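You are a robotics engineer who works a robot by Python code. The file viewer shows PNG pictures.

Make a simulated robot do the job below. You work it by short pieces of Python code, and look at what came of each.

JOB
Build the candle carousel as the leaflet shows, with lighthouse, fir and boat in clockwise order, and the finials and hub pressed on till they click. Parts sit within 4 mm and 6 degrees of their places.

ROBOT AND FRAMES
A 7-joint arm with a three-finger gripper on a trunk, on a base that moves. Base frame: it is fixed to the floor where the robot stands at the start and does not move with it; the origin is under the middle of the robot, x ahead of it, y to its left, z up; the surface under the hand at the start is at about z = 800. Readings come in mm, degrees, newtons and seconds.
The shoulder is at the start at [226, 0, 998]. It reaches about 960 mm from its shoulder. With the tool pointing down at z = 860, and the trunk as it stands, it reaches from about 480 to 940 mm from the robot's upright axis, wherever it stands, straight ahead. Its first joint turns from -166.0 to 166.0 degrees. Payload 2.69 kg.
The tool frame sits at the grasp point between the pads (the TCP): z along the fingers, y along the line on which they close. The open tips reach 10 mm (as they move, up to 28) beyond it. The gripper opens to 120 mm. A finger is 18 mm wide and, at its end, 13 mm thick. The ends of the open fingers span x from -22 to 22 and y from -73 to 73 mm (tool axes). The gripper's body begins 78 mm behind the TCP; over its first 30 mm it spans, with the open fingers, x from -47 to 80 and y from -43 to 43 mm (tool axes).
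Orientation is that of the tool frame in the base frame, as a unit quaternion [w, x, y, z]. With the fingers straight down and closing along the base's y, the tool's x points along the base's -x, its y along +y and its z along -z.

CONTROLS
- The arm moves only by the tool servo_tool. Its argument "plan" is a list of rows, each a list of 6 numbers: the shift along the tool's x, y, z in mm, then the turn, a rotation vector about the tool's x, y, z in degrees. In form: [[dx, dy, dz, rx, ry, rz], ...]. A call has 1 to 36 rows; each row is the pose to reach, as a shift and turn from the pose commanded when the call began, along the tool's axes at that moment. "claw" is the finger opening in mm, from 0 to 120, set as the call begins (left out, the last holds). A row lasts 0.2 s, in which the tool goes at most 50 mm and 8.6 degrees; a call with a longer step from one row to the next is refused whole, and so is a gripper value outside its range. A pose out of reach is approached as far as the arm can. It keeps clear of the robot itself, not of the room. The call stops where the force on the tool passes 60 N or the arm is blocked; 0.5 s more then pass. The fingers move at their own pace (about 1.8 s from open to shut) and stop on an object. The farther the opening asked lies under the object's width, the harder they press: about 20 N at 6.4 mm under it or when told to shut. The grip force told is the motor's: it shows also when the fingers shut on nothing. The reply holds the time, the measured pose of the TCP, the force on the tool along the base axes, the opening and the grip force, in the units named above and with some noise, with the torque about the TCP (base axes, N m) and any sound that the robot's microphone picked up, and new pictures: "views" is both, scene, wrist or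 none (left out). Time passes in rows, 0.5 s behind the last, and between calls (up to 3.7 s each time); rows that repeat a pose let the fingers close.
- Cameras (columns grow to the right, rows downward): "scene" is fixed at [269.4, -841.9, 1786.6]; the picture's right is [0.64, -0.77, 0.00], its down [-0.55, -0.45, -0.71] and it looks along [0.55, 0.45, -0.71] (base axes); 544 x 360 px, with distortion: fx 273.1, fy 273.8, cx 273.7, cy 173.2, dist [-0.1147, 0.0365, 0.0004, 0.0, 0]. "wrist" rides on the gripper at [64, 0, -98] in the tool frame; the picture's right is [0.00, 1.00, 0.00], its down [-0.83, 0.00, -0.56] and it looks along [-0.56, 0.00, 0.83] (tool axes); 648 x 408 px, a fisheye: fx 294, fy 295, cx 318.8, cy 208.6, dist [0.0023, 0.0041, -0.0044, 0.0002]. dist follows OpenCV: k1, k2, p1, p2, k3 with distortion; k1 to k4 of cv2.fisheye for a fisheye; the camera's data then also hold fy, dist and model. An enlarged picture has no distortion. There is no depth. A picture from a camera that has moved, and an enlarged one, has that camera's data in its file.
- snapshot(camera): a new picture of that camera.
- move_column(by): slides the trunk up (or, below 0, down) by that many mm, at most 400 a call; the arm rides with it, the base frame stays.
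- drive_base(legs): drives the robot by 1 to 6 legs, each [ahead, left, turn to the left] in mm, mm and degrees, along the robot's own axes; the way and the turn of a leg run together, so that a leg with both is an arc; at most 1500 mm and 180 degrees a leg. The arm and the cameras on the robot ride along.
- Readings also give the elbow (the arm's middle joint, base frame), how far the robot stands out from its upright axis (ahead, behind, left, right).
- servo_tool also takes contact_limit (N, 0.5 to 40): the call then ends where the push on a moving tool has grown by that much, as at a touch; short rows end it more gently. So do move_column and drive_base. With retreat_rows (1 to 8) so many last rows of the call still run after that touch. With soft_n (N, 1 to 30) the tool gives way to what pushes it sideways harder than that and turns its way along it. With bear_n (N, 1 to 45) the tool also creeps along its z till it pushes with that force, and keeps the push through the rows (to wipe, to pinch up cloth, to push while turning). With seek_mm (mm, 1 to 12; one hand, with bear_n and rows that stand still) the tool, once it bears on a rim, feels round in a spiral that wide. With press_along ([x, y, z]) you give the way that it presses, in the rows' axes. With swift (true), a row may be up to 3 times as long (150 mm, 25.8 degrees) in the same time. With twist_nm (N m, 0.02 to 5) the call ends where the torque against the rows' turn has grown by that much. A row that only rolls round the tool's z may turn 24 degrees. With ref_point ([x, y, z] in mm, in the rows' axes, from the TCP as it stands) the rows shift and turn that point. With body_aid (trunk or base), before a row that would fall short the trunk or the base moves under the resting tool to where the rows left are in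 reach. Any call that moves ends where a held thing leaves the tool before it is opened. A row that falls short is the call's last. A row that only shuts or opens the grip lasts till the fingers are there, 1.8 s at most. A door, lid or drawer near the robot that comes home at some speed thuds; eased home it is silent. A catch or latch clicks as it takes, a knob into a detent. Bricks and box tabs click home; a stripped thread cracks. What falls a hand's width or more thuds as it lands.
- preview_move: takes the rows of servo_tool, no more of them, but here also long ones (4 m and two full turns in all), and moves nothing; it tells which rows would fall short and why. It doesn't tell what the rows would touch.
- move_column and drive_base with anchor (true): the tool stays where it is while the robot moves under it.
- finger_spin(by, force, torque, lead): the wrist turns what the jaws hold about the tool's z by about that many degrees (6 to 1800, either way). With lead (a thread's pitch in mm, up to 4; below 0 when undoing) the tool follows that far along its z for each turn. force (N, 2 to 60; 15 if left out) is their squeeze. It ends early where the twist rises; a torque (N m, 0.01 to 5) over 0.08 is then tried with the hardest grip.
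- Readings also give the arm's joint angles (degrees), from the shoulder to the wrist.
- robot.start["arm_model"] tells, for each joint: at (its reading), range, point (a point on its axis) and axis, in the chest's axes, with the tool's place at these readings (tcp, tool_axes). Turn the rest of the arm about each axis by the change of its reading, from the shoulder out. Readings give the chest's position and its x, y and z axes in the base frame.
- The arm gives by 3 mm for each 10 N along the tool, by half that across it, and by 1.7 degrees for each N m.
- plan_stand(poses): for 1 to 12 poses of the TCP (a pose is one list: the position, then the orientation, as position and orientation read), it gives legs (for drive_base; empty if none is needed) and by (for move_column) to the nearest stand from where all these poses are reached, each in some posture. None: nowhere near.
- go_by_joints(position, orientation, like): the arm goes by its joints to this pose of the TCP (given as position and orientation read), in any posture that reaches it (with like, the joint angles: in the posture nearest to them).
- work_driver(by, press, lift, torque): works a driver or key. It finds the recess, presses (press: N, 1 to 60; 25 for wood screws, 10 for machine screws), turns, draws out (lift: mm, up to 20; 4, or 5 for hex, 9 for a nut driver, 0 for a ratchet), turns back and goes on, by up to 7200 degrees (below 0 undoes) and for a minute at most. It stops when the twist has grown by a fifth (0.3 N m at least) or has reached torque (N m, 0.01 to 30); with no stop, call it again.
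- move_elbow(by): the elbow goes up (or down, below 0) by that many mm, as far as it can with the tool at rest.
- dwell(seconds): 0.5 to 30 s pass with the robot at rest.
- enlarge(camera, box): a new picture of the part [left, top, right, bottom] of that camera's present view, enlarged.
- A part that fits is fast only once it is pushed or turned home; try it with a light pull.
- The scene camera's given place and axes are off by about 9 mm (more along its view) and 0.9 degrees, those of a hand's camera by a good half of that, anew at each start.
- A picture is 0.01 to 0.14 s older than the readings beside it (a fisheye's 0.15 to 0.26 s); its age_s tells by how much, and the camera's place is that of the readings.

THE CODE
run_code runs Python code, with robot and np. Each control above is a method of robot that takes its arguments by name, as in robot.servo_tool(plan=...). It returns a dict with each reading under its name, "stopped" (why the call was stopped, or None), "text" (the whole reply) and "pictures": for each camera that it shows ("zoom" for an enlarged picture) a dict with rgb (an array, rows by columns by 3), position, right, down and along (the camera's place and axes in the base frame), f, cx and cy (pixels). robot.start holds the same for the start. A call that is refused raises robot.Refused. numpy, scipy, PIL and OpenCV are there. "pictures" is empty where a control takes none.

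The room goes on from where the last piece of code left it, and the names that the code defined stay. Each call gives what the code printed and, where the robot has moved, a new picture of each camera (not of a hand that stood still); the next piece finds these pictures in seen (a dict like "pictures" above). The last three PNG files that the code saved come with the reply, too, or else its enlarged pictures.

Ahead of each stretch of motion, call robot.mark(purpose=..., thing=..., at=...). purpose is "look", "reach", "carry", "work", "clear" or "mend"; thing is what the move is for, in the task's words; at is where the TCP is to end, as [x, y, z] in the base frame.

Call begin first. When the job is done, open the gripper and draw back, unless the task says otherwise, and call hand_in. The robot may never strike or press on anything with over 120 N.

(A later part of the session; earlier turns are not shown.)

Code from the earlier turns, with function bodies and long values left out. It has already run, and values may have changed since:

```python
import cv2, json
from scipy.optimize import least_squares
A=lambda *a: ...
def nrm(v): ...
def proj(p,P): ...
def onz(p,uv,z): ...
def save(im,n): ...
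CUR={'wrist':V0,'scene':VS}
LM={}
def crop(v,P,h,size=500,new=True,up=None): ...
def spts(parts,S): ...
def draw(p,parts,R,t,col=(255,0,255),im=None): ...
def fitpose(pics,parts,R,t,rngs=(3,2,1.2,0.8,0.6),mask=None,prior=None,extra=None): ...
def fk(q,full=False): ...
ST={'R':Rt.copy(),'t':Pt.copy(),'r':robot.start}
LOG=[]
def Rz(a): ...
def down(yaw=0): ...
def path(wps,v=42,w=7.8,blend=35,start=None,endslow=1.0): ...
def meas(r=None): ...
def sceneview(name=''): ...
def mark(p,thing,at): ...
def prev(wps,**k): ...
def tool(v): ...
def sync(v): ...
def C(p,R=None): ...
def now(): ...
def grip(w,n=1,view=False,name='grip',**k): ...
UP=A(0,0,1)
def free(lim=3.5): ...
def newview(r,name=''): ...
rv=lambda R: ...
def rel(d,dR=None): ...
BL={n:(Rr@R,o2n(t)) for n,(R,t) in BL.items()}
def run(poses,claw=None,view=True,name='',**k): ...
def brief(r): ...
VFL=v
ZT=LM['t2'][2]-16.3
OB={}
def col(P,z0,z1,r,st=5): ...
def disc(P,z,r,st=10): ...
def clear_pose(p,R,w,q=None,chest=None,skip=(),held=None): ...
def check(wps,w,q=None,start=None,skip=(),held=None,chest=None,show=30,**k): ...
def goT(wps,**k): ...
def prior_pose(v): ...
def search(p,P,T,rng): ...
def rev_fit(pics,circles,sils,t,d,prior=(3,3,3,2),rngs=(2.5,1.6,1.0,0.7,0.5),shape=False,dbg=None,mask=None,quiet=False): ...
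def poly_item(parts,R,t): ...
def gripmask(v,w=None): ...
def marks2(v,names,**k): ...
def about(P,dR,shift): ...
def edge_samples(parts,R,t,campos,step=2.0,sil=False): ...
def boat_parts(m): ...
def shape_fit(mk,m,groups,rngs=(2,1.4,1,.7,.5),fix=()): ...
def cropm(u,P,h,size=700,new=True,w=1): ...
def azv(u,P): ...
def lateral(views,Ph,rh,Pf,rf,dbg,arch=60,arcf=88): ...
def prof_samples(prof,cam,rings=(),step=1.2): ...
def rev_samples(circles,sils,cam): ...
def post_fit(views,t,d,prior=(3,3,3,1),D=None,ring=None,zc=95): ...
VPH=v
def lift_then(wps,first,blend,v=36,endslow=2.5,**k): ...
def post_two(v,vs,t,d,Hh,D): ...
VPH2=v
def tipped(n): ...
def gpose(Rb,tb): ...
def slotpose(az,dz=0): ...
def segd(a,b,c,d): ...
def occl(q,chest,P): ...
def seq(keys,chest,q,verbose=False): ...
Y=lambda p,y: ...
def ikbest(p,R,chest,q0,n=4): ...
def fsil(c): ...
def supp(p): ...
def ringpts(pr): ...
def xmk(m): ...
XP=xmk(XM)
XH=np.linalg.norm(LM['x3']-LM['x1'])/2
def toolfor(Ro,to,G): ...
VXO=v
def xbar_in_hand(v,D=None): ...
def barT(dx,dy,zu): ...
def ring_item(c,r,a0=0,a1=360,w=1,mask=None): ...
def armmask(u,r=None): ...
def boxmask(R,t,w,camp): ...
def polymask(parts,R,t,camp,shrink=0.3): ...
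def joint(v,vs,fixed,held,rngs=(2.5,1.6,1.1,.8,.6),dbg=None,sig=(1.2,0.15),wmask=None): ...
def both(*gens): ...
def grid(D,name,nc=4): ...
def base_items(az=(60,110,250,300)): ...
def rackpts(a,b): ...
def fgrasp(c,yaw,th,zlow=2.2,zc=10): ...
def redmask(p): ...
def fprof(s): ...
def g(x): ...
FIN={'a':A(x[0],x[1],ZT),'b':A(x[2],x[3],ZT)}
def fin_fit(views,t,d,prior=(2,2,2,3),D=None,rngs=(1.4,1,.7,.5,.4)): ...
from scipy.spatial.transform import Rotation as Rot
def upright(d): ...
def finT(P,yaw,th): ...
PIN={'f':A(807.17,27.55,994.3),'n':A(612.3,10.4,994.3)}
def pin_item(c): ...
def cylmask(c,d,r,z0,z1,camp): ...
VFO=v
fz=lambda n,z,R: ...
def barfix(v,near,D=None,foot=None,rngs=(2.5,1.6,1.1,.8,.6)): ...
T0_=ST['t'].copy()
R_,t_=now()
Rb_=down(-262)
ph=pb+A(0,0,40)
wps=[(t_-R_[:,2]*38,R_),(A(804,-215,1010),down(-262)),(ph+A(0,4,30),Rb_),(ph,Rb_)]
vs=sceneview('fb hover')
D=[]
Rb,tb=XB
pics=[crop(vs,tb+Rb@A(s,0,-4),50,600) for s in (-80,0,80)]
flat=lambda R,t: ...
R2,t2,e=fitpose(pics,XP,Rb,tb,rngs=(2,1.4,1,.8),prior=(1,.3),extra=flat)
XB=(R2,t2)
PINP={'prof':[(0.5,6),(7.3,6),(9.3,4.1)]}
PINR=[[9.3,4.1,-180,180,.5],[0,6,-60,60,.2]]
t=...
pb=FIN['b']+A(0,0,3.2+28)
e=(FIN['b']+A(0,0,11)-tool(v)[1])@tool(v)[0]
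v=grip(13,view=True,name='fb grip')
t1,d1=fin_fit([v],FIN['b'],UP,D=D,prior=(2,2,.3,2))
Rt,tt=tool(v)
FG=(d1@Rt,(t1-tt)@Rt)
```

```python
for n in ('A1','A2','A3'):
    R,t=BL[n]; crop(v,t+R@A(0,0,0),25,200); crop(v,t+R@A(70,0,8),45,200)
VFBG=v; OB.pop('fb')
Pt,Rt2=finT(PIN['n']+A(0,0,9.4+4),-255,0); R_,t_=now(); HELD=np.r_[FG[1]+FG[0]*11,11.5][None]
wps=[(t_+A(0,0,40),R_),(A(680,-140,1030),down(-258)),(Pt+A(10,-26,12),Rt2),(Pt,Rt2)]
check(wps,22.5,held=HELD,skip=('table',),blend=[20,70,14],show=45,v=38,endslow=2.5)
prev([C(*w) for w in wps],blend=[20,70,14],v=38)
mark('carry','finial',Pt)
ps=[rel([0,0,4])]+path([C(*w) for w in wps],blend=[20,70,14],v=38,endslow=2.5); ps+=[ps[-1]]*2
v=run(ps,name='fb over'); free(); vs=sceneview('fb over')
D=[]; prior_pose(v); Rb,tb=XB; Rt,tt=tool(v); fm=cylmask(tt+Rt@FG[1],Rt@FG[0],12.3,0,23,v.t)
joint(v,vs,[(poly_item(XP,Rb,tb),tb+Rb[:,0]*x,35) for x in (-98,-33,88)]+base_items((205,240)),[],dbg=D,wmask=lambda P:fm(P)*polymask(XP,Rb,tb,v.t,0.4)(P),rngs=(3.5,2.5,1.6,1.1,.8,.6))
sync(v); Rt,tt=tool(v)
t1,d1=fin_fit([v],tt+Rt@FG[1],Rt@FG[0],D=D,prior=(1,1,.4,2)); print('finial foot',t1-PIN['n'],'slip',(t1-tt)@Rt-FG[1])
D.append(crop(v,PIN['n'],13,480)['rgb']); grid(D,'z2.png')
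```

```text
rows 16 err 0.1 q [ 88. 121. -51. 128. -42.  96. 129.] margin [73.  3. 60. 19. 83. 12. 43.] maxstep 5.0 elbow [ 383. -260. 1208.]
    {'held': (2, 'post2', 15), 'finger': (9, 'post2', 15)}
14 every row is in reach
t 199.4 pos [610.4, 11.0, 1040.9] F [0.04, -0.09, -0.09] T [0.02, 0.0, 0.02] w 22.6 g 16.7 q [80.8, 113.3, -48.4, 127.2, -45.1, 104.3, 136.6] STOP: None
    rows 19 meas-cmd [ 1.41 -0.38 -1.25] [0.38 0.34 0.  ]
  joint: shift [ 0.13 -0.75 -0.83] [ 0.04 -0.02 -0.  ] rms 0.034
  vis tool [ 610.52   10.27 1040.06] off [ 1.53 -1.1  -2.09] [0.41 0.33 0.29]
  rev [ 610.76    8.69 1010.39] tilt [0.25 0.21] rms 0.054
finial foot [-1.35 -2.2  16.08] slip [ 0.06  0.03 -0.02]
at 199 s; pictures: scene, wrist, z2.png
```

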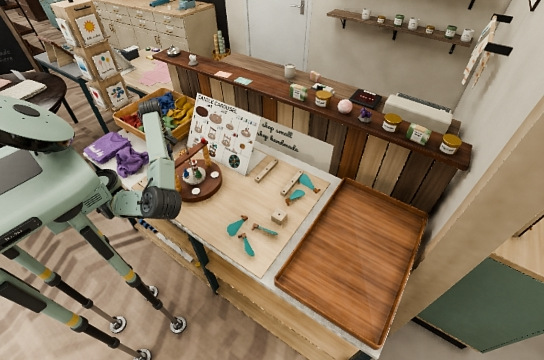

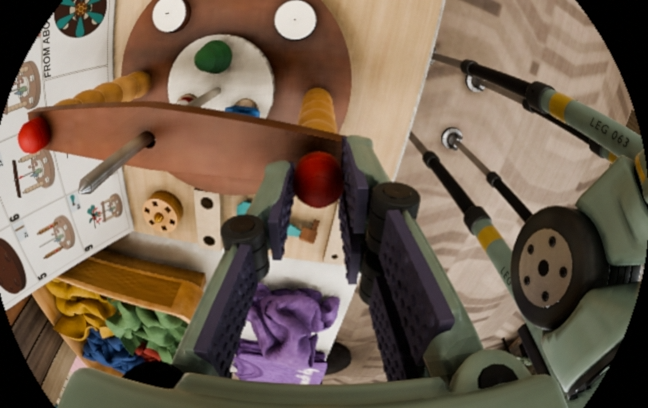

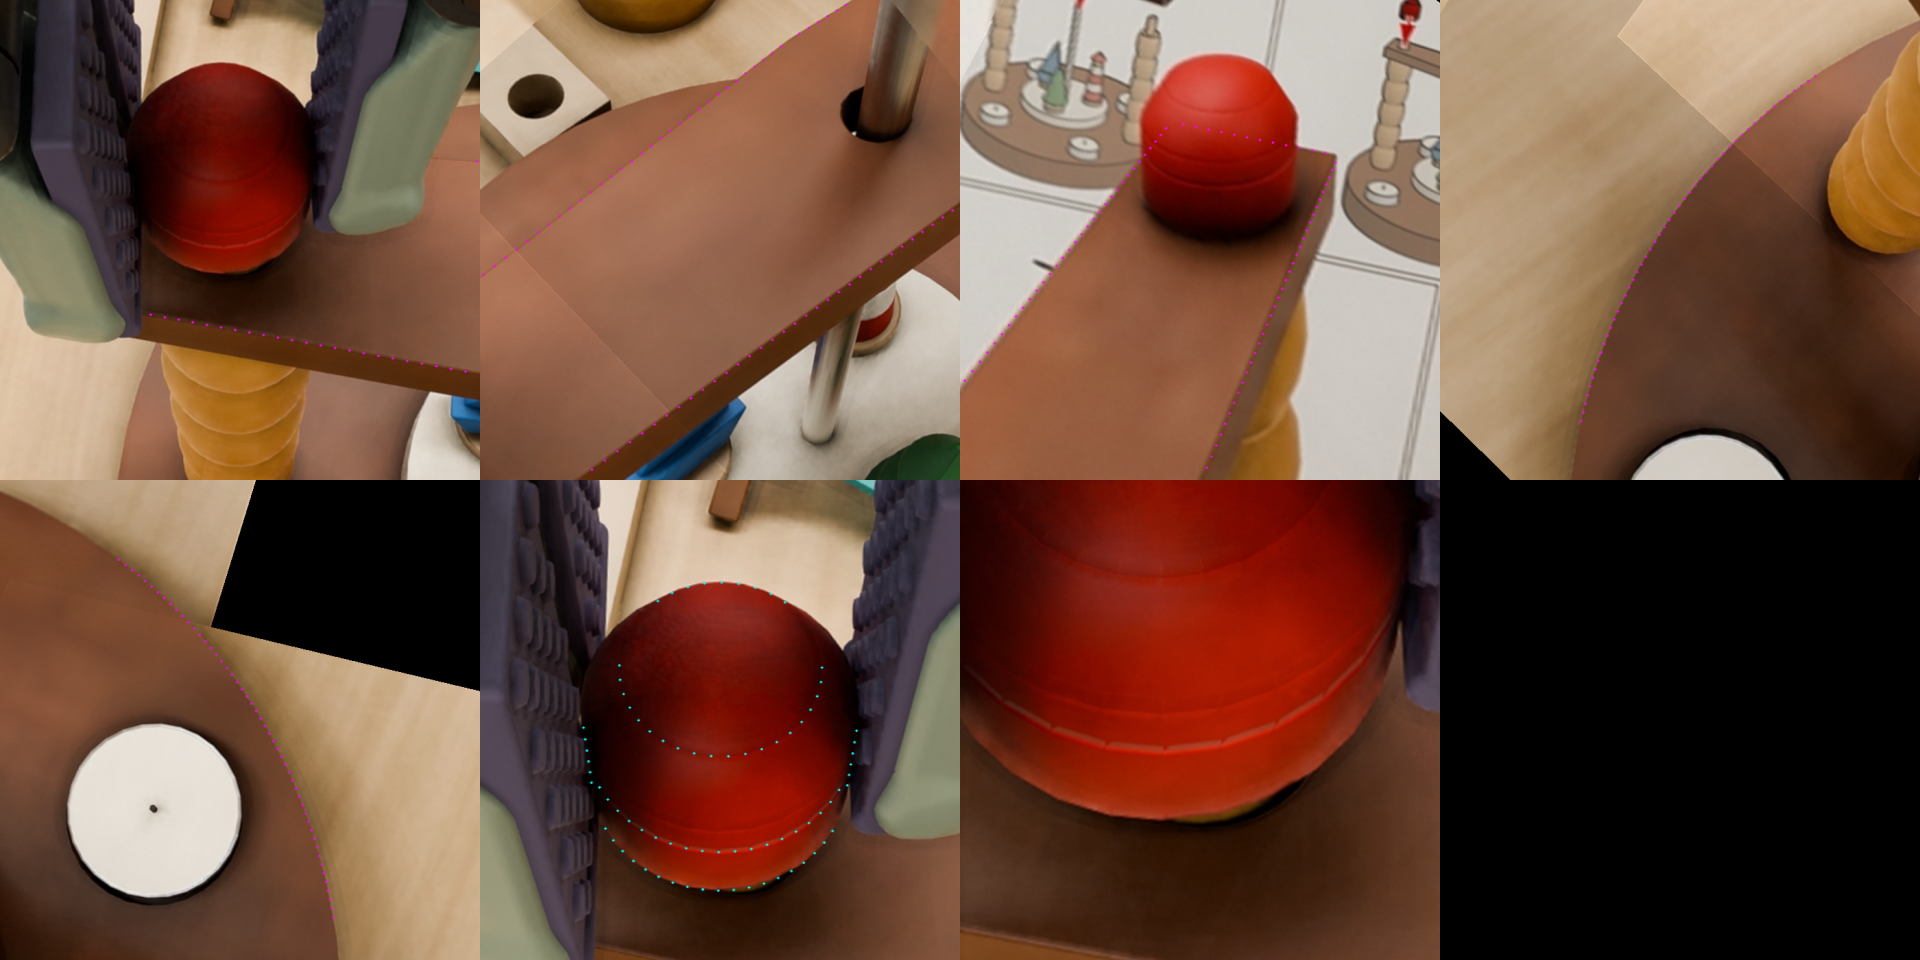

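```python
VFN=v
for z in (1005,1025,1048): crop(v,A(710,19,z),14,300)
crop(v,A(785,207,825),40,300)
FG=(d1@Rt*0.5+FG[0]*0.5,FG[1]); FG=(nrm(FG[0]),FG[1]); Rf=finT(PIN['n'],-255,0)[1]
mark('carry','finial',PIN['n']-Rf@FG[1])
v=run([fz('n',z,Rf) for z in (15,13,11,9.3,7.6,6,4.4,2.8,1.2,-0.3,-1.6,-2.8,-4,-4.6,-4.6)],contact_limit=13,name='fb down')
D=[]; barfix(v,'n',D); grid(D,'z1.png'); print(now()[1]+Rf@FG[1]-PIN['n'])
```

```text
t 202.6 pos [611.8, 13.4, 1023.2] F [-0.2, -0.6, 11.0] T [-0.02, -0.04, 0.01] w 21.8 g 16.2 q [81.0, 112.4, -50.2, 129.6, -47.0, 102.1, 137.1] STOP: None
    {'heard': 'snap'}
    rows 15 meas-cmd [ 1.58 -0.13  1.72] [ 0.33 -0.11 -0.01]
  joint: shift [-0.16 -1.53 -0.12] [ 0.01 -0.03  0.03] rms 0.038
  rev [611.73  10.85 994.78] tilt [-0.34  0.81] rms 0.069
finial foot [-0.38 -0.04  0.47] slip [-1.01  0.21 -1.29]
[ 0.   0.  -4.6]
at 203 s; pictures: scene, wrist, z1.png
```

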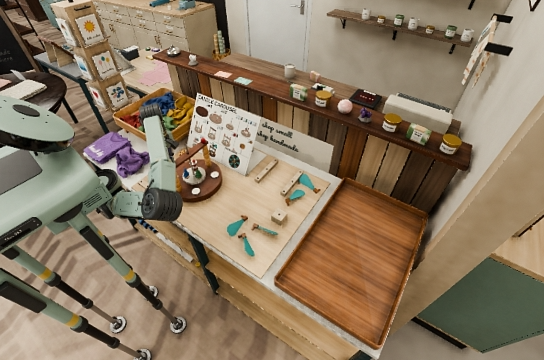

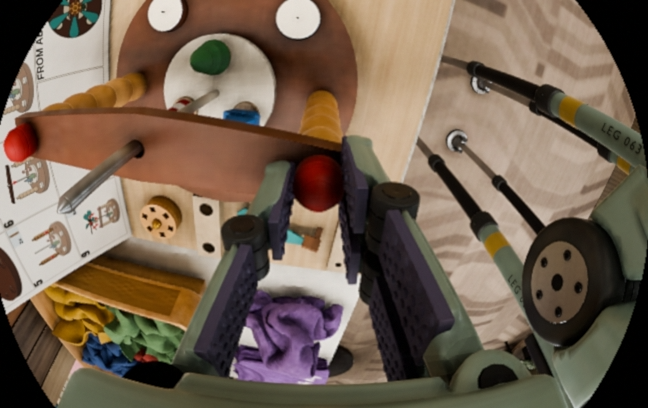

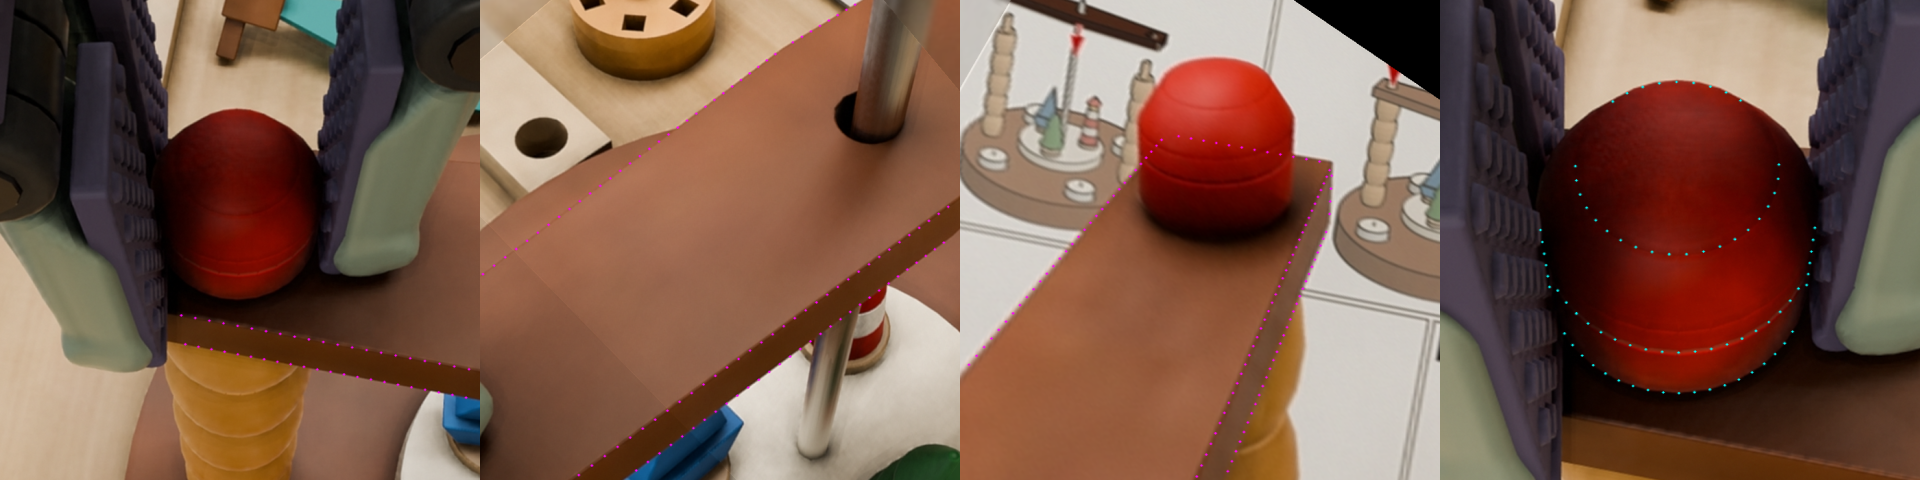

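```python
T0_=ST['t']+A(0,0,3.3); VFP=v
mark('work','finial',now()[1]+A(0,0,6.3))
v=run([(T0_+A(0,0,z),ST['R']) for z in (-1,1.2,3,3,3)],name='fb pull')
D=[]; prior_pose(v); marks2(v,['tnr','tfr']); joint(v,vs,base_items((205,240))+[(poly_item(XP,*XB),PIN['f']-XB[0][:,0]*10,30)],[],dbg=None,wmask=polymask(XP,*XB,v.t,0.4))
Rt,tt=tool(v); t1,d1=fin_fit([v],tt+Rt@(FG[1]+A(-1,0,-1.3)),Rt@FG[0],D=D,prior=(1,1,1,2)); print('finial foot',t1-PIN['n'])
Rb,tb=XB; pics=[cropm(v,tb+Rb[:,0]*x,35,600) for x in (-98,-33,88)]
R2,t2,e=fitpose(pics,XP,Rb,tb,rngs=(3,2,1.4,1,.7),mask=lambda p,uv,P:p['mask'](p,None,P),prior=(2,1)); print('bar far end rise',(t2+R2[:,0]*XH-tb-Rb[:,0]*XH),'near',(t2-R2[:,0]*XH-tb+Rb[:,0]*XH))
D+=[draw(pics[0],XP,R2,t2)]; grid(D,'z1.png')
```

```text
t 203.7 pos [611.0, 14.3, 1025.9] F [-0.32, 0.27, -0.52] T [-0.02, -0.02, 0.01] w 21.8 g 19.8 q [81.1, 112.6, -49.9, 129.5, -46.8, 102.1, 137.1] STOP: None
    rows 5 meas-cmd [ 0.78  0.77 -1.88] [ 0.33 -0.11 -0.01]
  pnp ['tnr', 'tfr'] [] d [ 0.48 -0.33 -1.25  0.04  0.    0.07] res [0.19 0.19]
  joint: shift [ 0.34 -0.35 -0.33] [ 0.11  0.04 -0.04] rms 0.042
  rev [612.48  11.89 995.92] tilt [-0.43  0.3 ] rms 0.054
finial foot [0.37 0.99 1.61]
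bar far end rise [ 1.63  0.66 -1.18] near [1.61 1.1  0.97]
at 204 s; pictures: scene, wrist, z1.png
```

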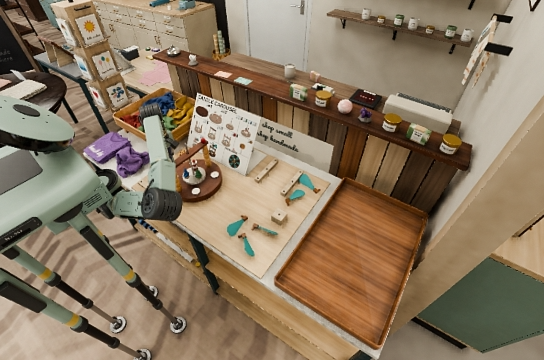

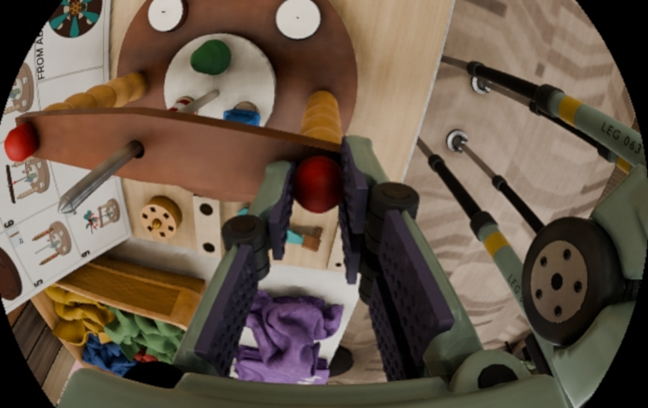

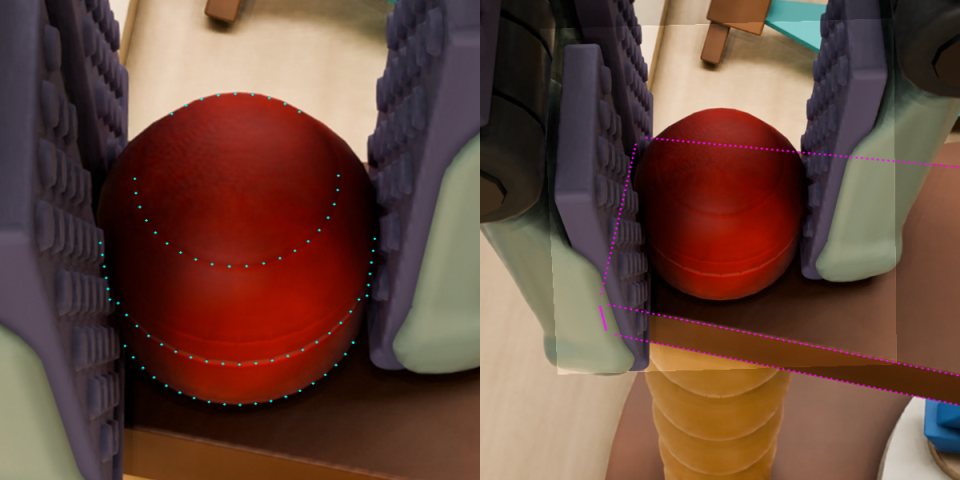

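```python
def camcrop(u,Pc,h,size=600):
    """crop at a point given in the camera's own frame"""
    P=u.t+u.R@Pc; return crop(u,P,h,size,up=u.R@A(0,1,0))
Pc=(PIN['n']+A(0,-14,-4)-VFP.t)@VFP.R; Pb=(A(612,-100,842.7)-VFP.t)@VFP.R; Pb=(LM['tnr']-VFP.t)@VFP.R
a,b=camcrop(VFP,Pc,22),camcrop(v,Pc,22); c,d=camcrop(VFP,Pb,30),camcrop(v,Pb,30)
g=lambda p:cv2.cvtColor(p['rgb'],cv2.COLOR_RGB2GRAY).astype(np.float32)
mix=lambda a,b:np.clip(np.stack([g(a)/g(a).mean(),g(b)/g(b).mean(),g(b)/g(b).mean()],-1)*110,0,255).astype(np.uint8)
save(np.hstack([mix(a,b),mix(c,d)]),'z1.png')
print('hand rise by readings',np.array(v.read['position'])-VFP.read['position'])
print((fk(np.array(v.read['joint angles']))[1]-fk(np.array(VFP.read['joint angles']))[1]))
```

```text
hand rise by readings [-0.8  0.9  2.7]
[-0.42  0.44  1.88]
at 204 s; pictures: z1.png
```

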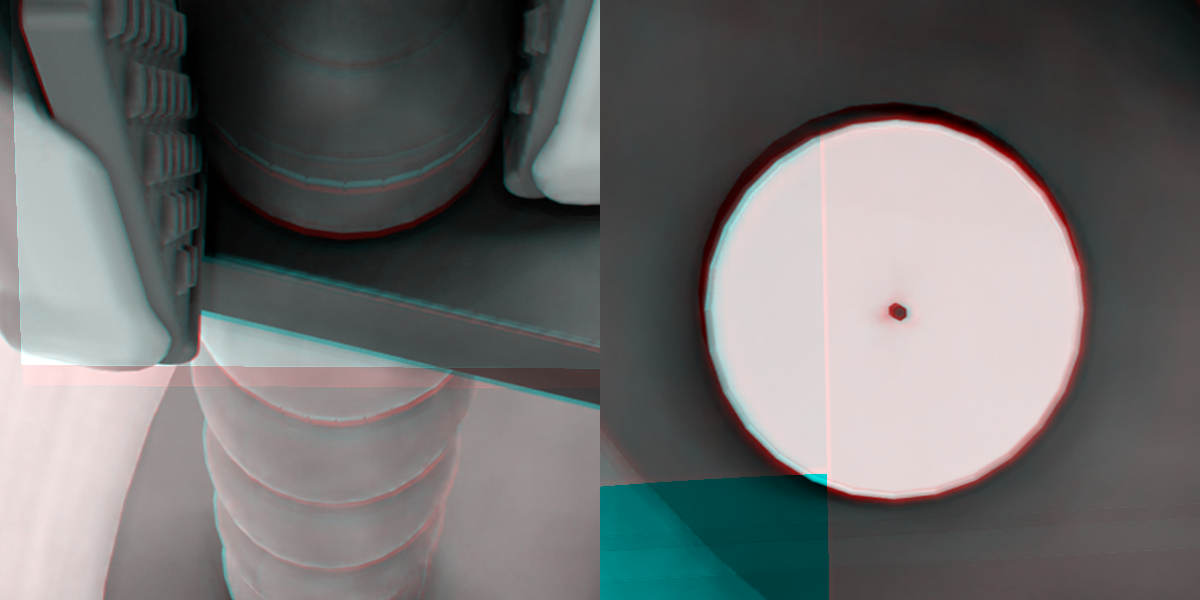

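```python
HV=[VFL,VPH,VPH2,VXO,VFN]; HC=A(785,207,ZT); D=[]
for u in HV: print(u.id,u.name,u.t.round())
pics=[crop(u,HC+A(0,0,17),40,800,new=False) for u in HV]
grid([p['rgb'] for p in pics],'z1.png',3)
```

```text
17 t4 over fl [701. 102. 983.]
81 P1 hover [ 680.  230. 1106.]
90 P2 hover [ 676.  295. 1103.]
105 xb over [ 774.   21. 1193.]
124 fb over [ 627.  -53. 1138.]
at 204 s; pictures: z1.png
```

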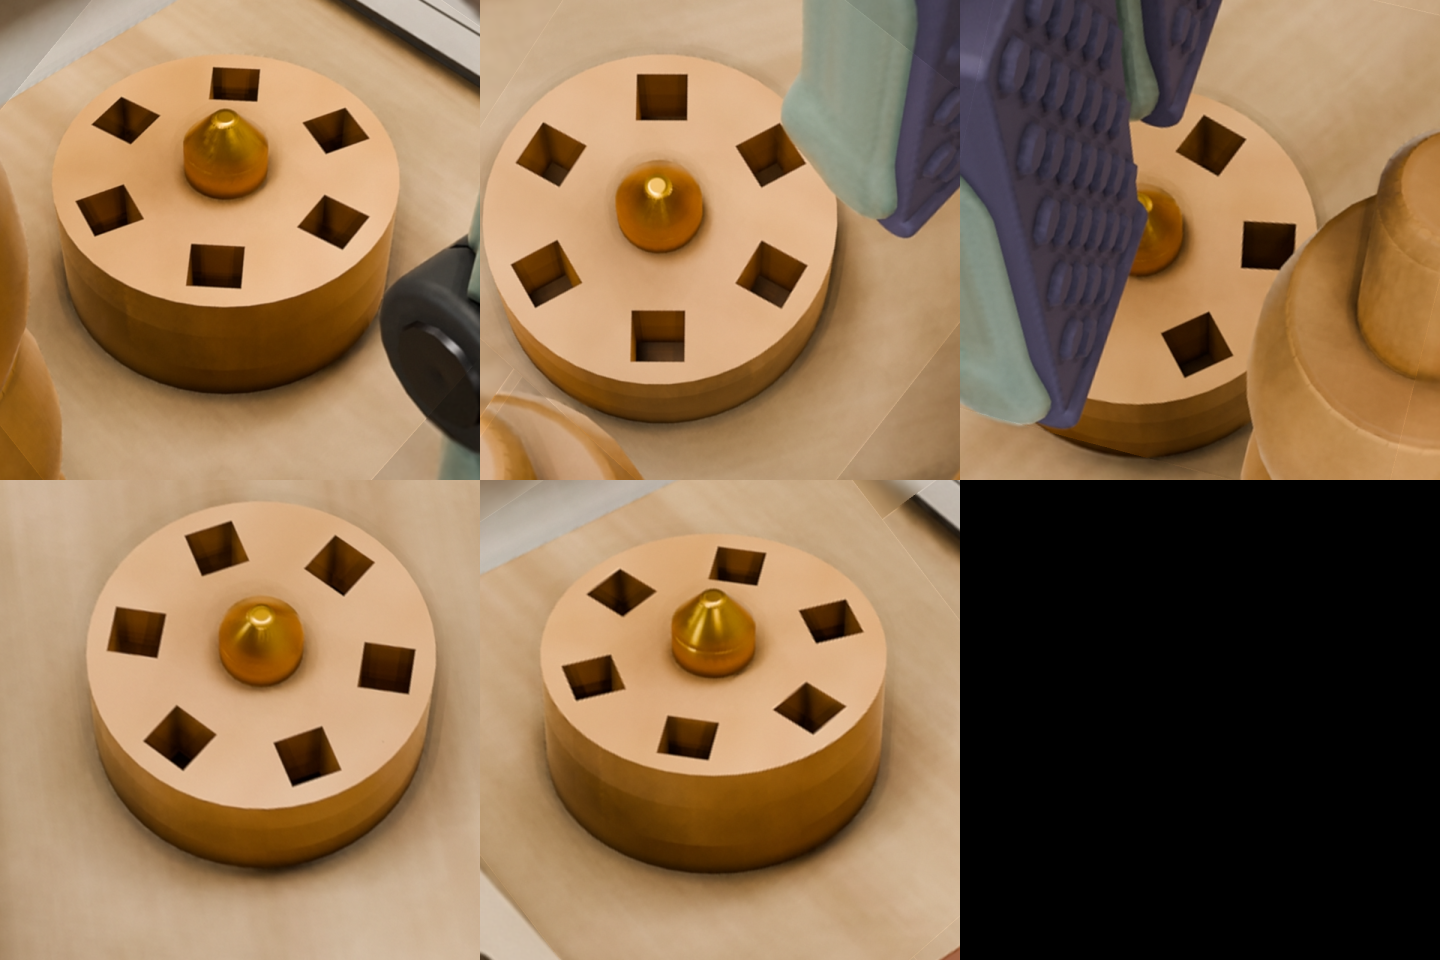

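```python
HM=dict(R=29.,H=25.,rh=20.3,s=8.6,rk=7.,h1=6.,r2=1.8,h2=14.)
def arc(r,z,a0,a1,n,w): a=np.radians(np.linspace(a0,a1,n)); return np.c_[r*np.cos(a),r*np.sin(a),z+0*a],np.c_[-np.sin(a),np.cos(a),0*a],np.full(n,float(w))
def hub_edges(m,cam,holes=range(6),knob=True):
    az=np.degrees(np.arctan2(cam[1],cam[0])); dxy=np.hypot(*cam[:2]); L=[arc(m['R'],0,az-178,az+178,90,1)]
    if dxy>m['R']*1.3:
        a=np.degrees(np.arccos(29/dxy)); L.append(arc(m['R'],-m['H'],az-a+8,az+a-8,30,.5))
        for s in (-1,1): e=Rz(az+s*a)[:,0]; z=np.linspace(.1,.9,8)[:,None]; L.append((e*m['R']-UP*z*m['H'],np.tile(UP,(8,1)),np.full(8,.8)))
    u=np.linspace(-.36,.36,5)[:,None]
    for k in holes:
        Rk=Rz(60*k)
        for j in range(4): Rj=Rk@Rz(90*j); L.append((Rk[:,0]*m['rh']+Rj[:,0]*m['s']/2+u*m['s']*Rj[:,1],np.tile(Rj[:,1],(5,1)),np.ones(5)))
    if knob:
        L.append(arc(m['rk'],0,az-75,az+75,12,.6)); L.append(arc(m['r2'],m['h2'],az-180,az+150,8,.4))
        for s in (-1,1): e=Rz(az+s*np.degrees(np.arccos(7/max(dxy,8))))[:,0]; z=np.linspace(.2,.9,3)[:,None]; L.append((e*m['rk']+UP*z*m['h1'],np.tile(UP,(3,1)),np.full(3,.8)))
    P,T,W=(np.concatenate([l[k] for l in L]) for k in range(3))
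    d=cam-P; X=P[:,None]+d[:,None]*(np.arange(1,14.)[None]/np.maximum(d[:,2:],1))[...,None]
    hid=(np.abs(P[:,2])<1e-6)&(np.hypot(P[:,0],P[:,1])>8)&(np.hypot(X[...,0],X[...,1])<np.interp(X[...,2],[0,6,14],[7.6,7.6,2.4])).any(1)
    return P,T,W*~hid
def rob(e,rng): s=0.12*max(1,rng/0.7); return np.sign(e)*s*np.sqrt(np.log1p((e/s)**2))
def efit(pics,edges,R,t,rngs=(2,1.4,1,.7,.5),m=None,free=(),prior=(3,3,3,2,2,4),dbg=None,shift=0,quiet=False,extra=None):
    """edges(m,cam) in the thing's frame; pics may carry 'vis'(P) and 'w'"""
    R0,t0=R.copy(),t.copy(); m=dict(m or {}); m0=dict(m); off=np.zeros((len(pics),3)); pr=np.array(prior,float)
    for rng in rngs:
        Ms=[]
        for p,o in zip(pics,off):
            cam=(p['position']-t)@R; P,T,W=edges(m,cam); Q=P@R.T+t+o; tgt,nn,w,px=search(p,Q,T@R.T,rng); w=w*W*px*p.get('w',1)
            if 'vis' in p: w=w*p['vis'](Q)
            Ms.append((p,cam,P,tgt,nn,w))
        def g(x):
            R1=Rot.from_rotvec(np.radians(x[3:6])).as_matrix()@R; t1=t+x[:3]; mm=dict(m); mm.update(zip(free,x[6:])); o=x[6+len(free):].reshape(-1,3) if shift else off
            e=np.concatenate([((proj(p,(edges(mm,cam)[0] if free else P)@R1.T+t1+oo)-tgt)*nn).sum(1)*w for (p,cam,P,tgt,nn,w),oo in zip(Ms,o)])
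            e=np.r_[rob(e,rng),0.3*np.r_[t1-t0,rv(R1@R0.T)]/pr,[0.05*(mm[k]-m0[k]) for k in free],o.ravel()*0.3/shift if shift else []]
            return e if extra is None else np.r_[e,extra(R1,t1)]
        so=least_squares(g,np.r_[np.zeros(6),[m[k] for k in free],off.ravel() if shift else []],max_nfev=15); x=so.x
        R=Rot.from_rotvec(np.radians(x[3:6])).as_matrix()@R; t=t+x[:3]; m.update(zip(free,x[6:]))
        if shift: off=x[6+len(free):].reshape(-1,3)
    if dbg is not None:
        for (p,cam,P,tgt,nn,w),o in zip(Ms,off):
            im=p['rgb'].copy()
            for q in proj(p,edges(m,cam)[0]@R.T+t+o)[w>0]: cv2.circle(im,(int(round(q[0]*16)),int(round(q[1]*16))),22,(0,255,255),-1,cv2.LINE_AA,4)
            dbg.append(im)
    if not quiet: print('  efit',t,'az',round(float(np.degrees(np.arctan2(R[1,0],R[0,0]))),2),'tilt',R[:2,2]*57.3,'rms',np.sqrt((so.fun**2).mean()).round(3),'n',[int((M[5]>0).sum()) for M in Ms],{k:round(float(m[k]),2) for k in free} or '',off.round(2).tolist() if shift else '')
    return (R,t,m) if free else (R,t)
# first guess from the holes in the clearest view
Z0=ZT+25; p=pics[1]; hs=np.array([onz(p,np.array(uv)*800/480,Z0) for uv in [(182,97),(290,153),(292,274),(178,336),(66,274),(71,153)]]).reshape(6,3)
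c=hs.mean(0); a0=np.degrees(np.angle(((hs[:,0]-c[0]+1j*(hs[:,1]-c[1]))**6).sum()))/6; print(c,a0,np.linalg.norm(hs-c,axis=1))
pics=[crop(u,c-A(0,0,6),42,800,new=False) for u in (VFL,VPH,VXO,VFN)]; D=[]
Rh,th_=efit(pics,hub_edges,Rz(a0),c,m=HM,rngs=(3,2,1.5),prior=(3,3,3,.05,.05,4),shift=0.5)
Rh,th_,HM=efit(pics,hub_edges,Rh,th_,m=HM,free=list(HM),prior=(3,3,3,.05,.05,4),dbg=D,shift=0.3,rngs=(1.6,1.1,.8,.6,.5)); grid(D,'z1.png')
```

```text
[788.66 216.17 834.04] -12.490415948011188 [20.85 20.95 21.   21.02 21.02 20.99]
  efit [789.17 216.14 832.87] az -12.61 tilt [-0.04 -0.06] rms 0.192 n [279, 282, 282, 280]  [[0.07, -0.09, 0.08], [-0.05, -0.01, -0.1], [-0.11, 0.12, 0.08], [0.12, -0.03, -0.1]]
  efit [789.12 216.08 832.97] az -12.61 tilt [-0.05 -0.07] rms 0.04 n [281, 282, 282, 281] {'R': 28.98, 'H': 23.74, 'rh': 20.99, 's': 8.37, 'rk': 6.88, 'h1': 6.0, 'r2': 1.48, 'h2': 12.36} [[0.06, -0.11, 0.06], [-0.08, 0.07, -0.06], [-0.07, 0.13, 0.06], [0.09, -0.1, -0.06]]
at 204 s; pictures: z1.png
```

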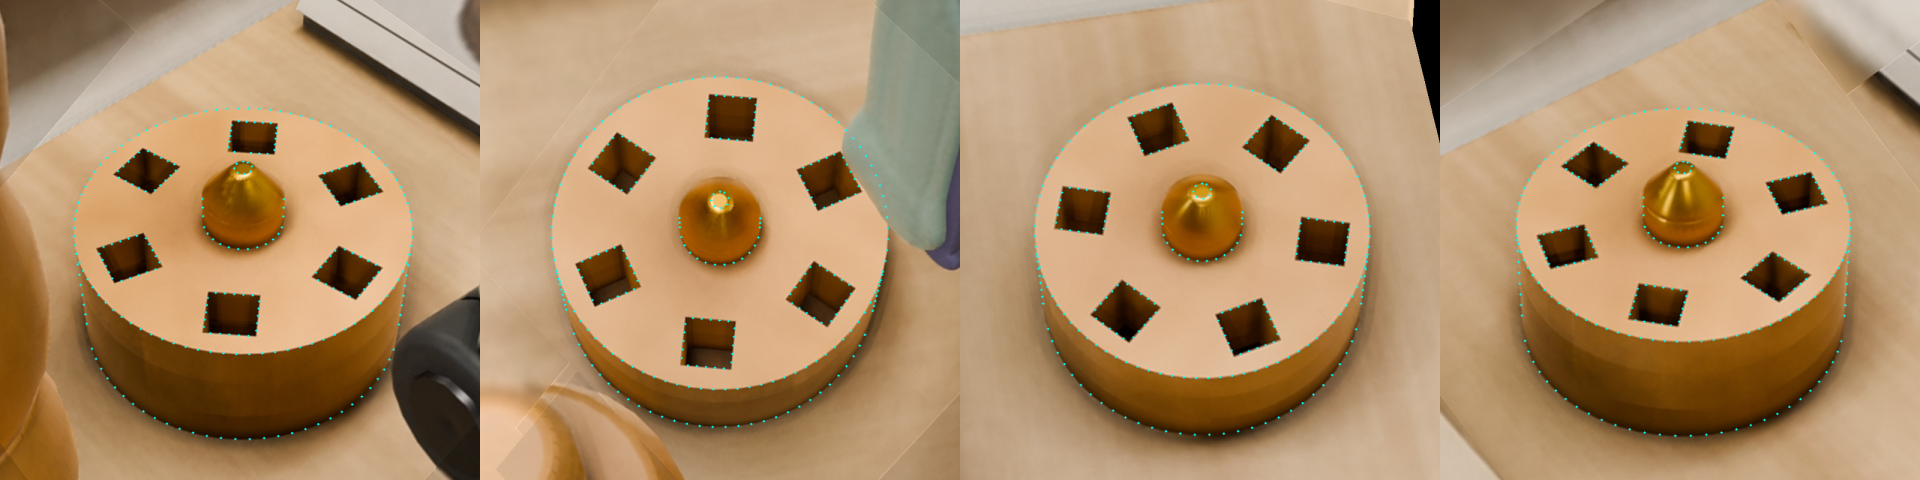

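```python
HUB0=(Rh,th_); OB['finn']=col(PIN['n'],1000,1010,11.5,3)
OB['hub']=np.r_[disc(th_,832,28,8),col(th_,833,843,5,3)]
mark('work','finial',now()[1]-A(0,0,2))
run([(T0_+A(0,0,z),ST['R']) for z in (1.5,0.4,0)],view=False,name='fb back')
R_,t_=now(); Rg=down(-175); pg=A(th_[0],th_[1],ZT+3.5+26.1); ph=pg+A(0,0,46)
wps=[(t_+A(0,0,42),R_),(A(670,165,1040),down(-215)),(ph+A(-6,-2,32),Rg),(ph,Rg)]
check(wps,72,blend=[14,70,20],show=50); prev([C(*w) for w in wps],blend=[14,70,20])
```

```text
t 204.6 pos [611.1, 13.6, 1022.8] F [0.5, 0.1, 2.2] T [-0.04, -0.04, 0.0] w 21.8 g 20.1 q [81.1, 112.6, -50.0, 129.9, -46.9, 101.9, 137.2] STOP: None
    rows 3 meas-cmd [ 0.88  0.07 -1.98] [ 0.26 -0.2  -0.01]
 rows 14 err 0.1 q [ 32. 102. -81. 105. -76.  95.  70.] margin [83.  6. 66. 19. 88. 10. 36.] maxstep 9.0 elbow [ 663. -121. 1080.]
    {'forearm': (8, 'spindle', 13), 'finger': (10, 'bar', 0), 'knuckle': (23, 'crate', 13), 'link': (25, 'crate', 13), 'upper': (40, 'finn', 13)}
14 every row is in reach
at 205 s; pictures: scene, wrist
```

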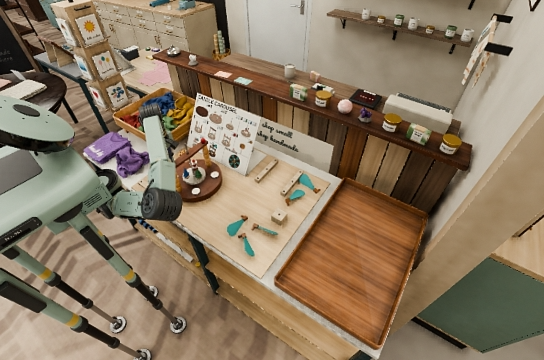

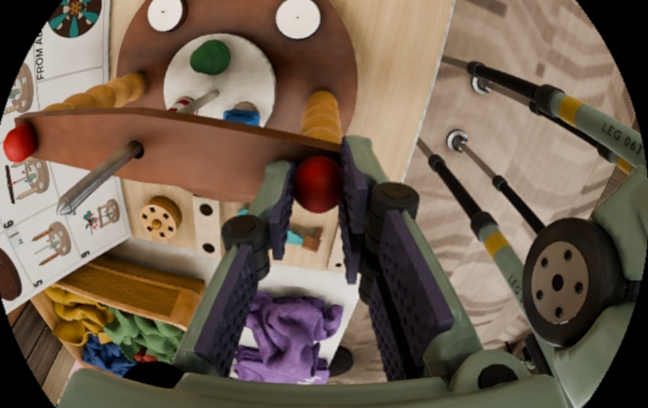

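```python
def ikj2(p,R,chest,q0,j2):
    def g(q): Rq,tq=fk(q); return np.r_[(p-chest-tq),3*rv(R@Rq.T),(q[1]-j2)*3]
    so=least_squares(g,np.array(q0,float)); return so.x,np.abs(so.fun).max()
ch=np.array(ST['r']['chest position']); qh=A(32,102,-81,105,-76,95,70)
for dz in (0,35):
    for j2 in (100,106,112,118,123):
        q,e=ikj2(pg,Rg,ch+A(0,0,dz),qh,j2); o=clear_pose(pg,Rg,72,q,ch+A(0,0,dz),skip=('hub',))
        print(dz,j2,q.round(),round(e,1),(fk(q,True)[2][3]+ch+A(0,0,dz)).round(),{k:(round(o[k][0]),o[k][1]) for k in ('forearm','elbow','upper')})
print([(n,r['joint angles'][1],r['joint angles'][5],r['elbow'][2],round(r['position'][2]),r['chest position'][2]) for n,_,r in LOG if n and ('hover' in n or 'over' in n or ' at' in n)][-34:])
```

```text
0 100 [ 32. 100. -87. 107. -79.  90.  70.] 0.0 [ 665. -124. 1066.] {'forearm': (-11, 'spindle'), 'elbow': (74, 'bar'), 'upper': (37, 'finn')}
0 106 [ 32. 106. -91. 107. -75.  84.  69.] 0.0 [ 658. -120. 1100.] {'forearm': (2, 'spindle'), 'elbow': (88, 'finn'), 'upper': (47, 'finn')}
0 112 [ 32. 112. -95. 107. -70.  79.  67.] 0.0 [ 649. -112. 1133.] {'forearm': (19, 'spindle'), 'elbow': (95, 'spindle'), 'upper': (59, 'finn')}
0 118 [  31.  118. -100.  107.  -65.   73.   65.] 0.0 [ 639. -100. 1164.] {'forearm': (37, 'spindle'), 'elbow': (106, 'spindle'), 'upper': (73, 'finn')}
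0 123 [  30.  123. -105.  107.  -61.   69.   62.] 0.0 [ 630.  -87. 1190.] {'forearm': (52, 'spindle'), 'elbow': (117, 'spindle'), 'upper': (84, 'finn')}
35 100 [ 32. 100. -92. 108. -81.  85.  71.] 0.0 [ 666. -123. 1098.] {'forearm': (2, 'spindle'), 'elbow': (88, 'spindle'), 'upper': (52, 'finn')}
35 106 [ 32. 106. -96. 108. -76.  79.  69.] 0.0 [ 661. -117. 1132.] {'forearm': (19, 'spindle'), 'elbow': (95, 'spindle'), 'upper': (65, 'finn')}
35 112 [  31.  112. -101.  108.  -72.   74.   68.] 0.0 [ 653. -107. 1165.] {'forearm': (37, 'spindle'), 'elbow': (105, 'spindle'), 'upper': (79, 'finn')}
35 118 [  29.  118. -106.  108.  -66.   68.   65.] 0.0 [ 645.  -92. 1196.] {'forearm': (55, 'spindle'), 'elbow': (119, 'spindle'), 'upper': (93, 'finn')}
35 123 [  27.  123. -111.  108.  -62.   63.   63.] 0.0 [ 636.  -77. 1222.] {'forearm': (70, 'spindle'), 'elbow': (133, 'spindle'), 'upper': (105, 'finn')}
[('t1 hover2', 106.9, 86.2, 1108.2, 862, 998.2), ('t1 over nl', 106.1, 90.1, 1105.0, 880, 998.1), ('t2 hover', 95.8, 99.0, 1041.6, 870, 998.4), ('t2 over nr', 104.6, 92.1, 1096.6, 882, 999.5), ('t4 hover', 98.2, 96.2, 1052.6, 862, 999.5), ('t4 over fl', 103.1, 94.5, 1085.5, 886, 999.5), ('t3 hover', 98.9, 95.8, 1055.8, 863, 999.5), ('t3 over fr', 101.7, 96.1, 1075.3, 883, 999.5), ('spindle hover', 109.2, 88.6, 1130.3, 1078, 999.6), ('spindle at', 105.2, 84.2, 1104.8, 1024, 999.5), ('rotor over c', 121.0, 108.9, 1193.7, 1061, 999.2), ('L hover', 118.2, 106.6, 1168.0, 919, 998.8), ('L at', 115.1, 102.5, 1151.2, 874, 998.8), ('L over', 115.9, 111.9, 1147.9, 932, 998.4), ('F hover', 106.9, 72.5, 1112.0, 906, 1000.0), ('F at', 104.8, 68.1, 1099.7, 868, 1002.9), ('F over', 102.9, 87.1, 1086.2, 923, 999.8), ('B hover', 112.1, 111.0, 1140.4, 915, 1000.0), ('B at', 109.3, 107.8, 1121.0, 875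, 1000.0), ('B over', 97.6, 90.6, 1063.1, 928, 1002.0), ('P1 hover', 115.0, 100.9, 1156.9, 1006, 1002.0), ('P1 at', 110.6, 95.7, 1130.5, 947, 1002.0), ('P1 over', 110.3, 102.6, 1131.3, 985, 1002.0), ('P2 hover', 115.7, 100.5, 1155.1, 1004, 999.8), ('P2 at', 111.9, 95.6, 1137.5, 950, 999.8), ('P2 over', 106.8, 104.2, 1119.4, 988, 1001.0), ('xb at', 102.4, 89.0, 1072.2, 837, 999.8), ('xb over', 118.6, 109.5, 1189.0, 1096, 1000.1), ('fa hover', 102.4, 89.3, 1078.4, 884, 999.4), ('fa at', 99.7, 85.7, 1055.1, 846, 999.4), ('fa over', 114.5, 98.0, 1160.1, 1045, 999.9), ('fb hover', 102.2, 94.6, 1081.3, 880, 1000.8), ('fb at', 98.6, 92.2, 1055.7, 839, 1001.2), ('fb over', 113.3, 104.3, 1163.7, 1041, 1000.9)]
at 205 s; pictures: none, as the robot has not moved
```

```python
def rebase(r):
    """after a move of trunk, base or elbow: carry the commanded pose along by what was measured"""
    Rm0,tm0=meas(); ST['r']=r; Rm,tm=meas(r); brief(r); return tm-tm0,rv(Rm@Rm0.T)
mark('clear','finial',t_+A(0,0,35)); grip(32)
r=robot.move_column(by=35.); dt,dr=rebase(r); print(dt,dr,r['chest position']); free()
ST['t']=ST['t']+A(0,0,r['chest position'][2]-ch[2]); R_,t_=now()
ph=pg+A(0,0,105)
wps=[(t_+A(2,20,14),R_),(A(680,170,1050),down(-215)),(ph,Rg)]
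q1,st1=check(wps,72,blend=[14,70],show=70); prev([C(*w) for w in wps],blend=[14,70])
```

```text
t 205.2 pos [611.5, 13.6, 1023.0] F [0.42, 0.11, 3.12] T [0.0, 0.04, 0.02] w 31.7 g 0.0 q [81.1, 112.5, -50.1, 129.6, -46.8, 101.9, 137.1] STOP: None
    rows 1 meas-cmd [ 1.28  0.07 -1.78] [ 0.63  0.09 -0.01]
t 206.3 pos [610.6, 13.9, 1057.2] F [-0.7, 0.5, -0.6] T [-0.01, -0.01, 0.01] w 31.9 g 0.0 q [80.8, 112.0, -50.0, 129.7, -46.9, 102.2, 137.4] STOP: None
[-0.9  0.3 34.2] [0.16 0.02 0.  ] [246.5, 34.4, 1034.7]
 rows 13 err 0.1 q [ 32. 104. -79. 104. -74.  97.  70.] margin [85.  7. 68. 18. 90. 13. 34.] maxstep 9.0 elbow [ 662. -118. 1126.]
    {'finger': (25, 'finn', 2), 'knuckle': (42, 'spindle', 0), 'forearm': (51, 'spindle', 12), 'link': (56, 'spindle', 0), 'upper': (62, 'finn', 12)}
13 every row is in reach
at 206 s; pictures: scene, wrist
```

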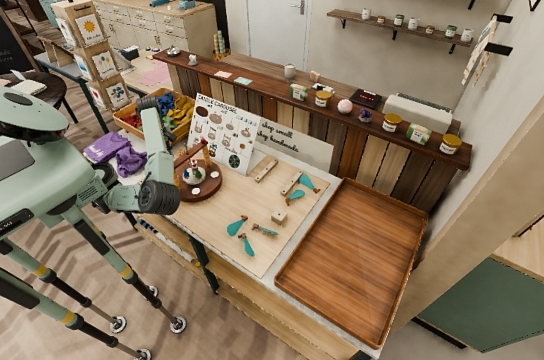

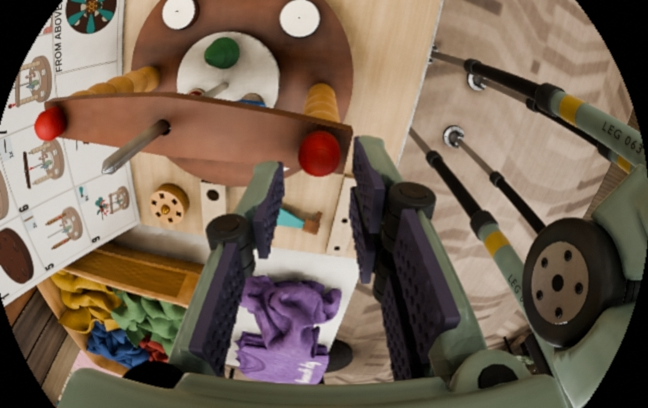

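```python
rr=dict(r); rr['pictures']=robot.snapshot(camera='wrist')['pictures']; CUR['scene']=None
v=newview(rr,'fin done'); vs=sceneview('fin done'); VFD,VSD=v,vs
prior_pose(v); marks2(v,['tnr','tfr']); D=[]
joint(v,vs,base_items((205,250,320)),[],wmask=polymask(XP,*XB,v.t,-2)); sync(v)
def vpic(u,P,h,size=600,new=True,w=None):
    p=crop(u,P,h,size,new=new)
    if u.cam=='wrist': gm=gripmask(u); p['vis']=lambda Q:gm(Q,1.0); p['w']=1 if w is None else w
    else:
        r=getattr(u,'rd',None) or ST['r']; am=armmask(u,r); Rt,tt=getattr(u,'tp',None) or now(); bm=boxmask(Rt,tt,r['gripper_width'],u.t); p['vis']=lambda Q:am(Q)*bm(Q,1.0); p['w']=0.7 if w is None else w
    return p
_sv=sceneview
def sceneview(name=''):
    u=_sv(name); u.rd={k:x for k,x in ST['r'].items() if k!='pictures'}; u.tp=now(); return u
vs.rd=ST['r']; vs.tp=now()
def bar_edges(m,cam): S=edge_samples(XP,np.eye(3),np.zeros(3),cam); P,T=spts(XP,S); return P,T,np.array([s[4] for s in S])
Rb,tb=XB
pics=[vpic(v,tb+Rb[:,0]*x,38) for x in (-90,-20,88)]+[vpic(vs,tb+Rb[:,0]*70,55)]
XB=efit(pics,bar_edges,Rb,tb,prior=(1,1,.1,.05,.05,1),dbg=D)
for n in 'nf':
    t1,d1=fin_fit([v]+([vs] if n=='f' else []),PIN[n]+A(0,0,.8),UP,D=D,prior=(1,1,1,1)); print(n,t1-PIN[n])
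grid(D,'z1.png')
SPP={'prof':[(-60,3.98),(-5.6,3.98),(-0.6,1.2),(0,0.3)]}
for u in (v,vs): crop(u,A(710,19,1048),14,300); crop(u,A(710,19,1020),22,300)
mark('reach','hub',pg)
v=goT(wps,blend=[14,70],claw=72,name='hub high',endslow=1.5,hold=1); free(); print(ST['r']['elbow'])
```

```text
pnp ['tnr', 'tfr'] [] d [-0.03 -0.45 -1.41  0.04  0.06  0.13] res [0.18 0.21]
  joint: shift [ 0.26 -0.03 -0.58] [ 0.02  0.02 -0.03] rms 0.043
  vis tool [ 611.85   13.28 1055.24] off [ 1.63 -0.25 -3.24] [0.55 0.24 0.2 ]
  efit [709.36  20.08 994.09] az 4.59 tilt [0.05 0.02] rms 0.046 n [94, 114, 117, 181]  
  rev [612.16  11.31 996.22] tilt [0.   0.41] rms 0.07
n [0.05 0.42 1.92]
  rev [807.42  27.71 994.56] tilt [0.36 0.44] rms 0.076
f [0.35 0.27 0.26]
t 209.6 pos [786.0, 216.5, 946.6] F [0.3, 0.6, 1.2] T [0.05, -0.03, 0.0] w 72.0 g 0.1 q [31.5, 102.8, -78.0, 104.2, -74.7, 98.2, 70.4] STOP: None
    rows 15 meas-cmd [-1.49  0.17 -0.28] [0.33 0.   0.01]
[662.7, -117.8, 1120.7]
at 210 s; pictures: scene, wrist, z1.png
```

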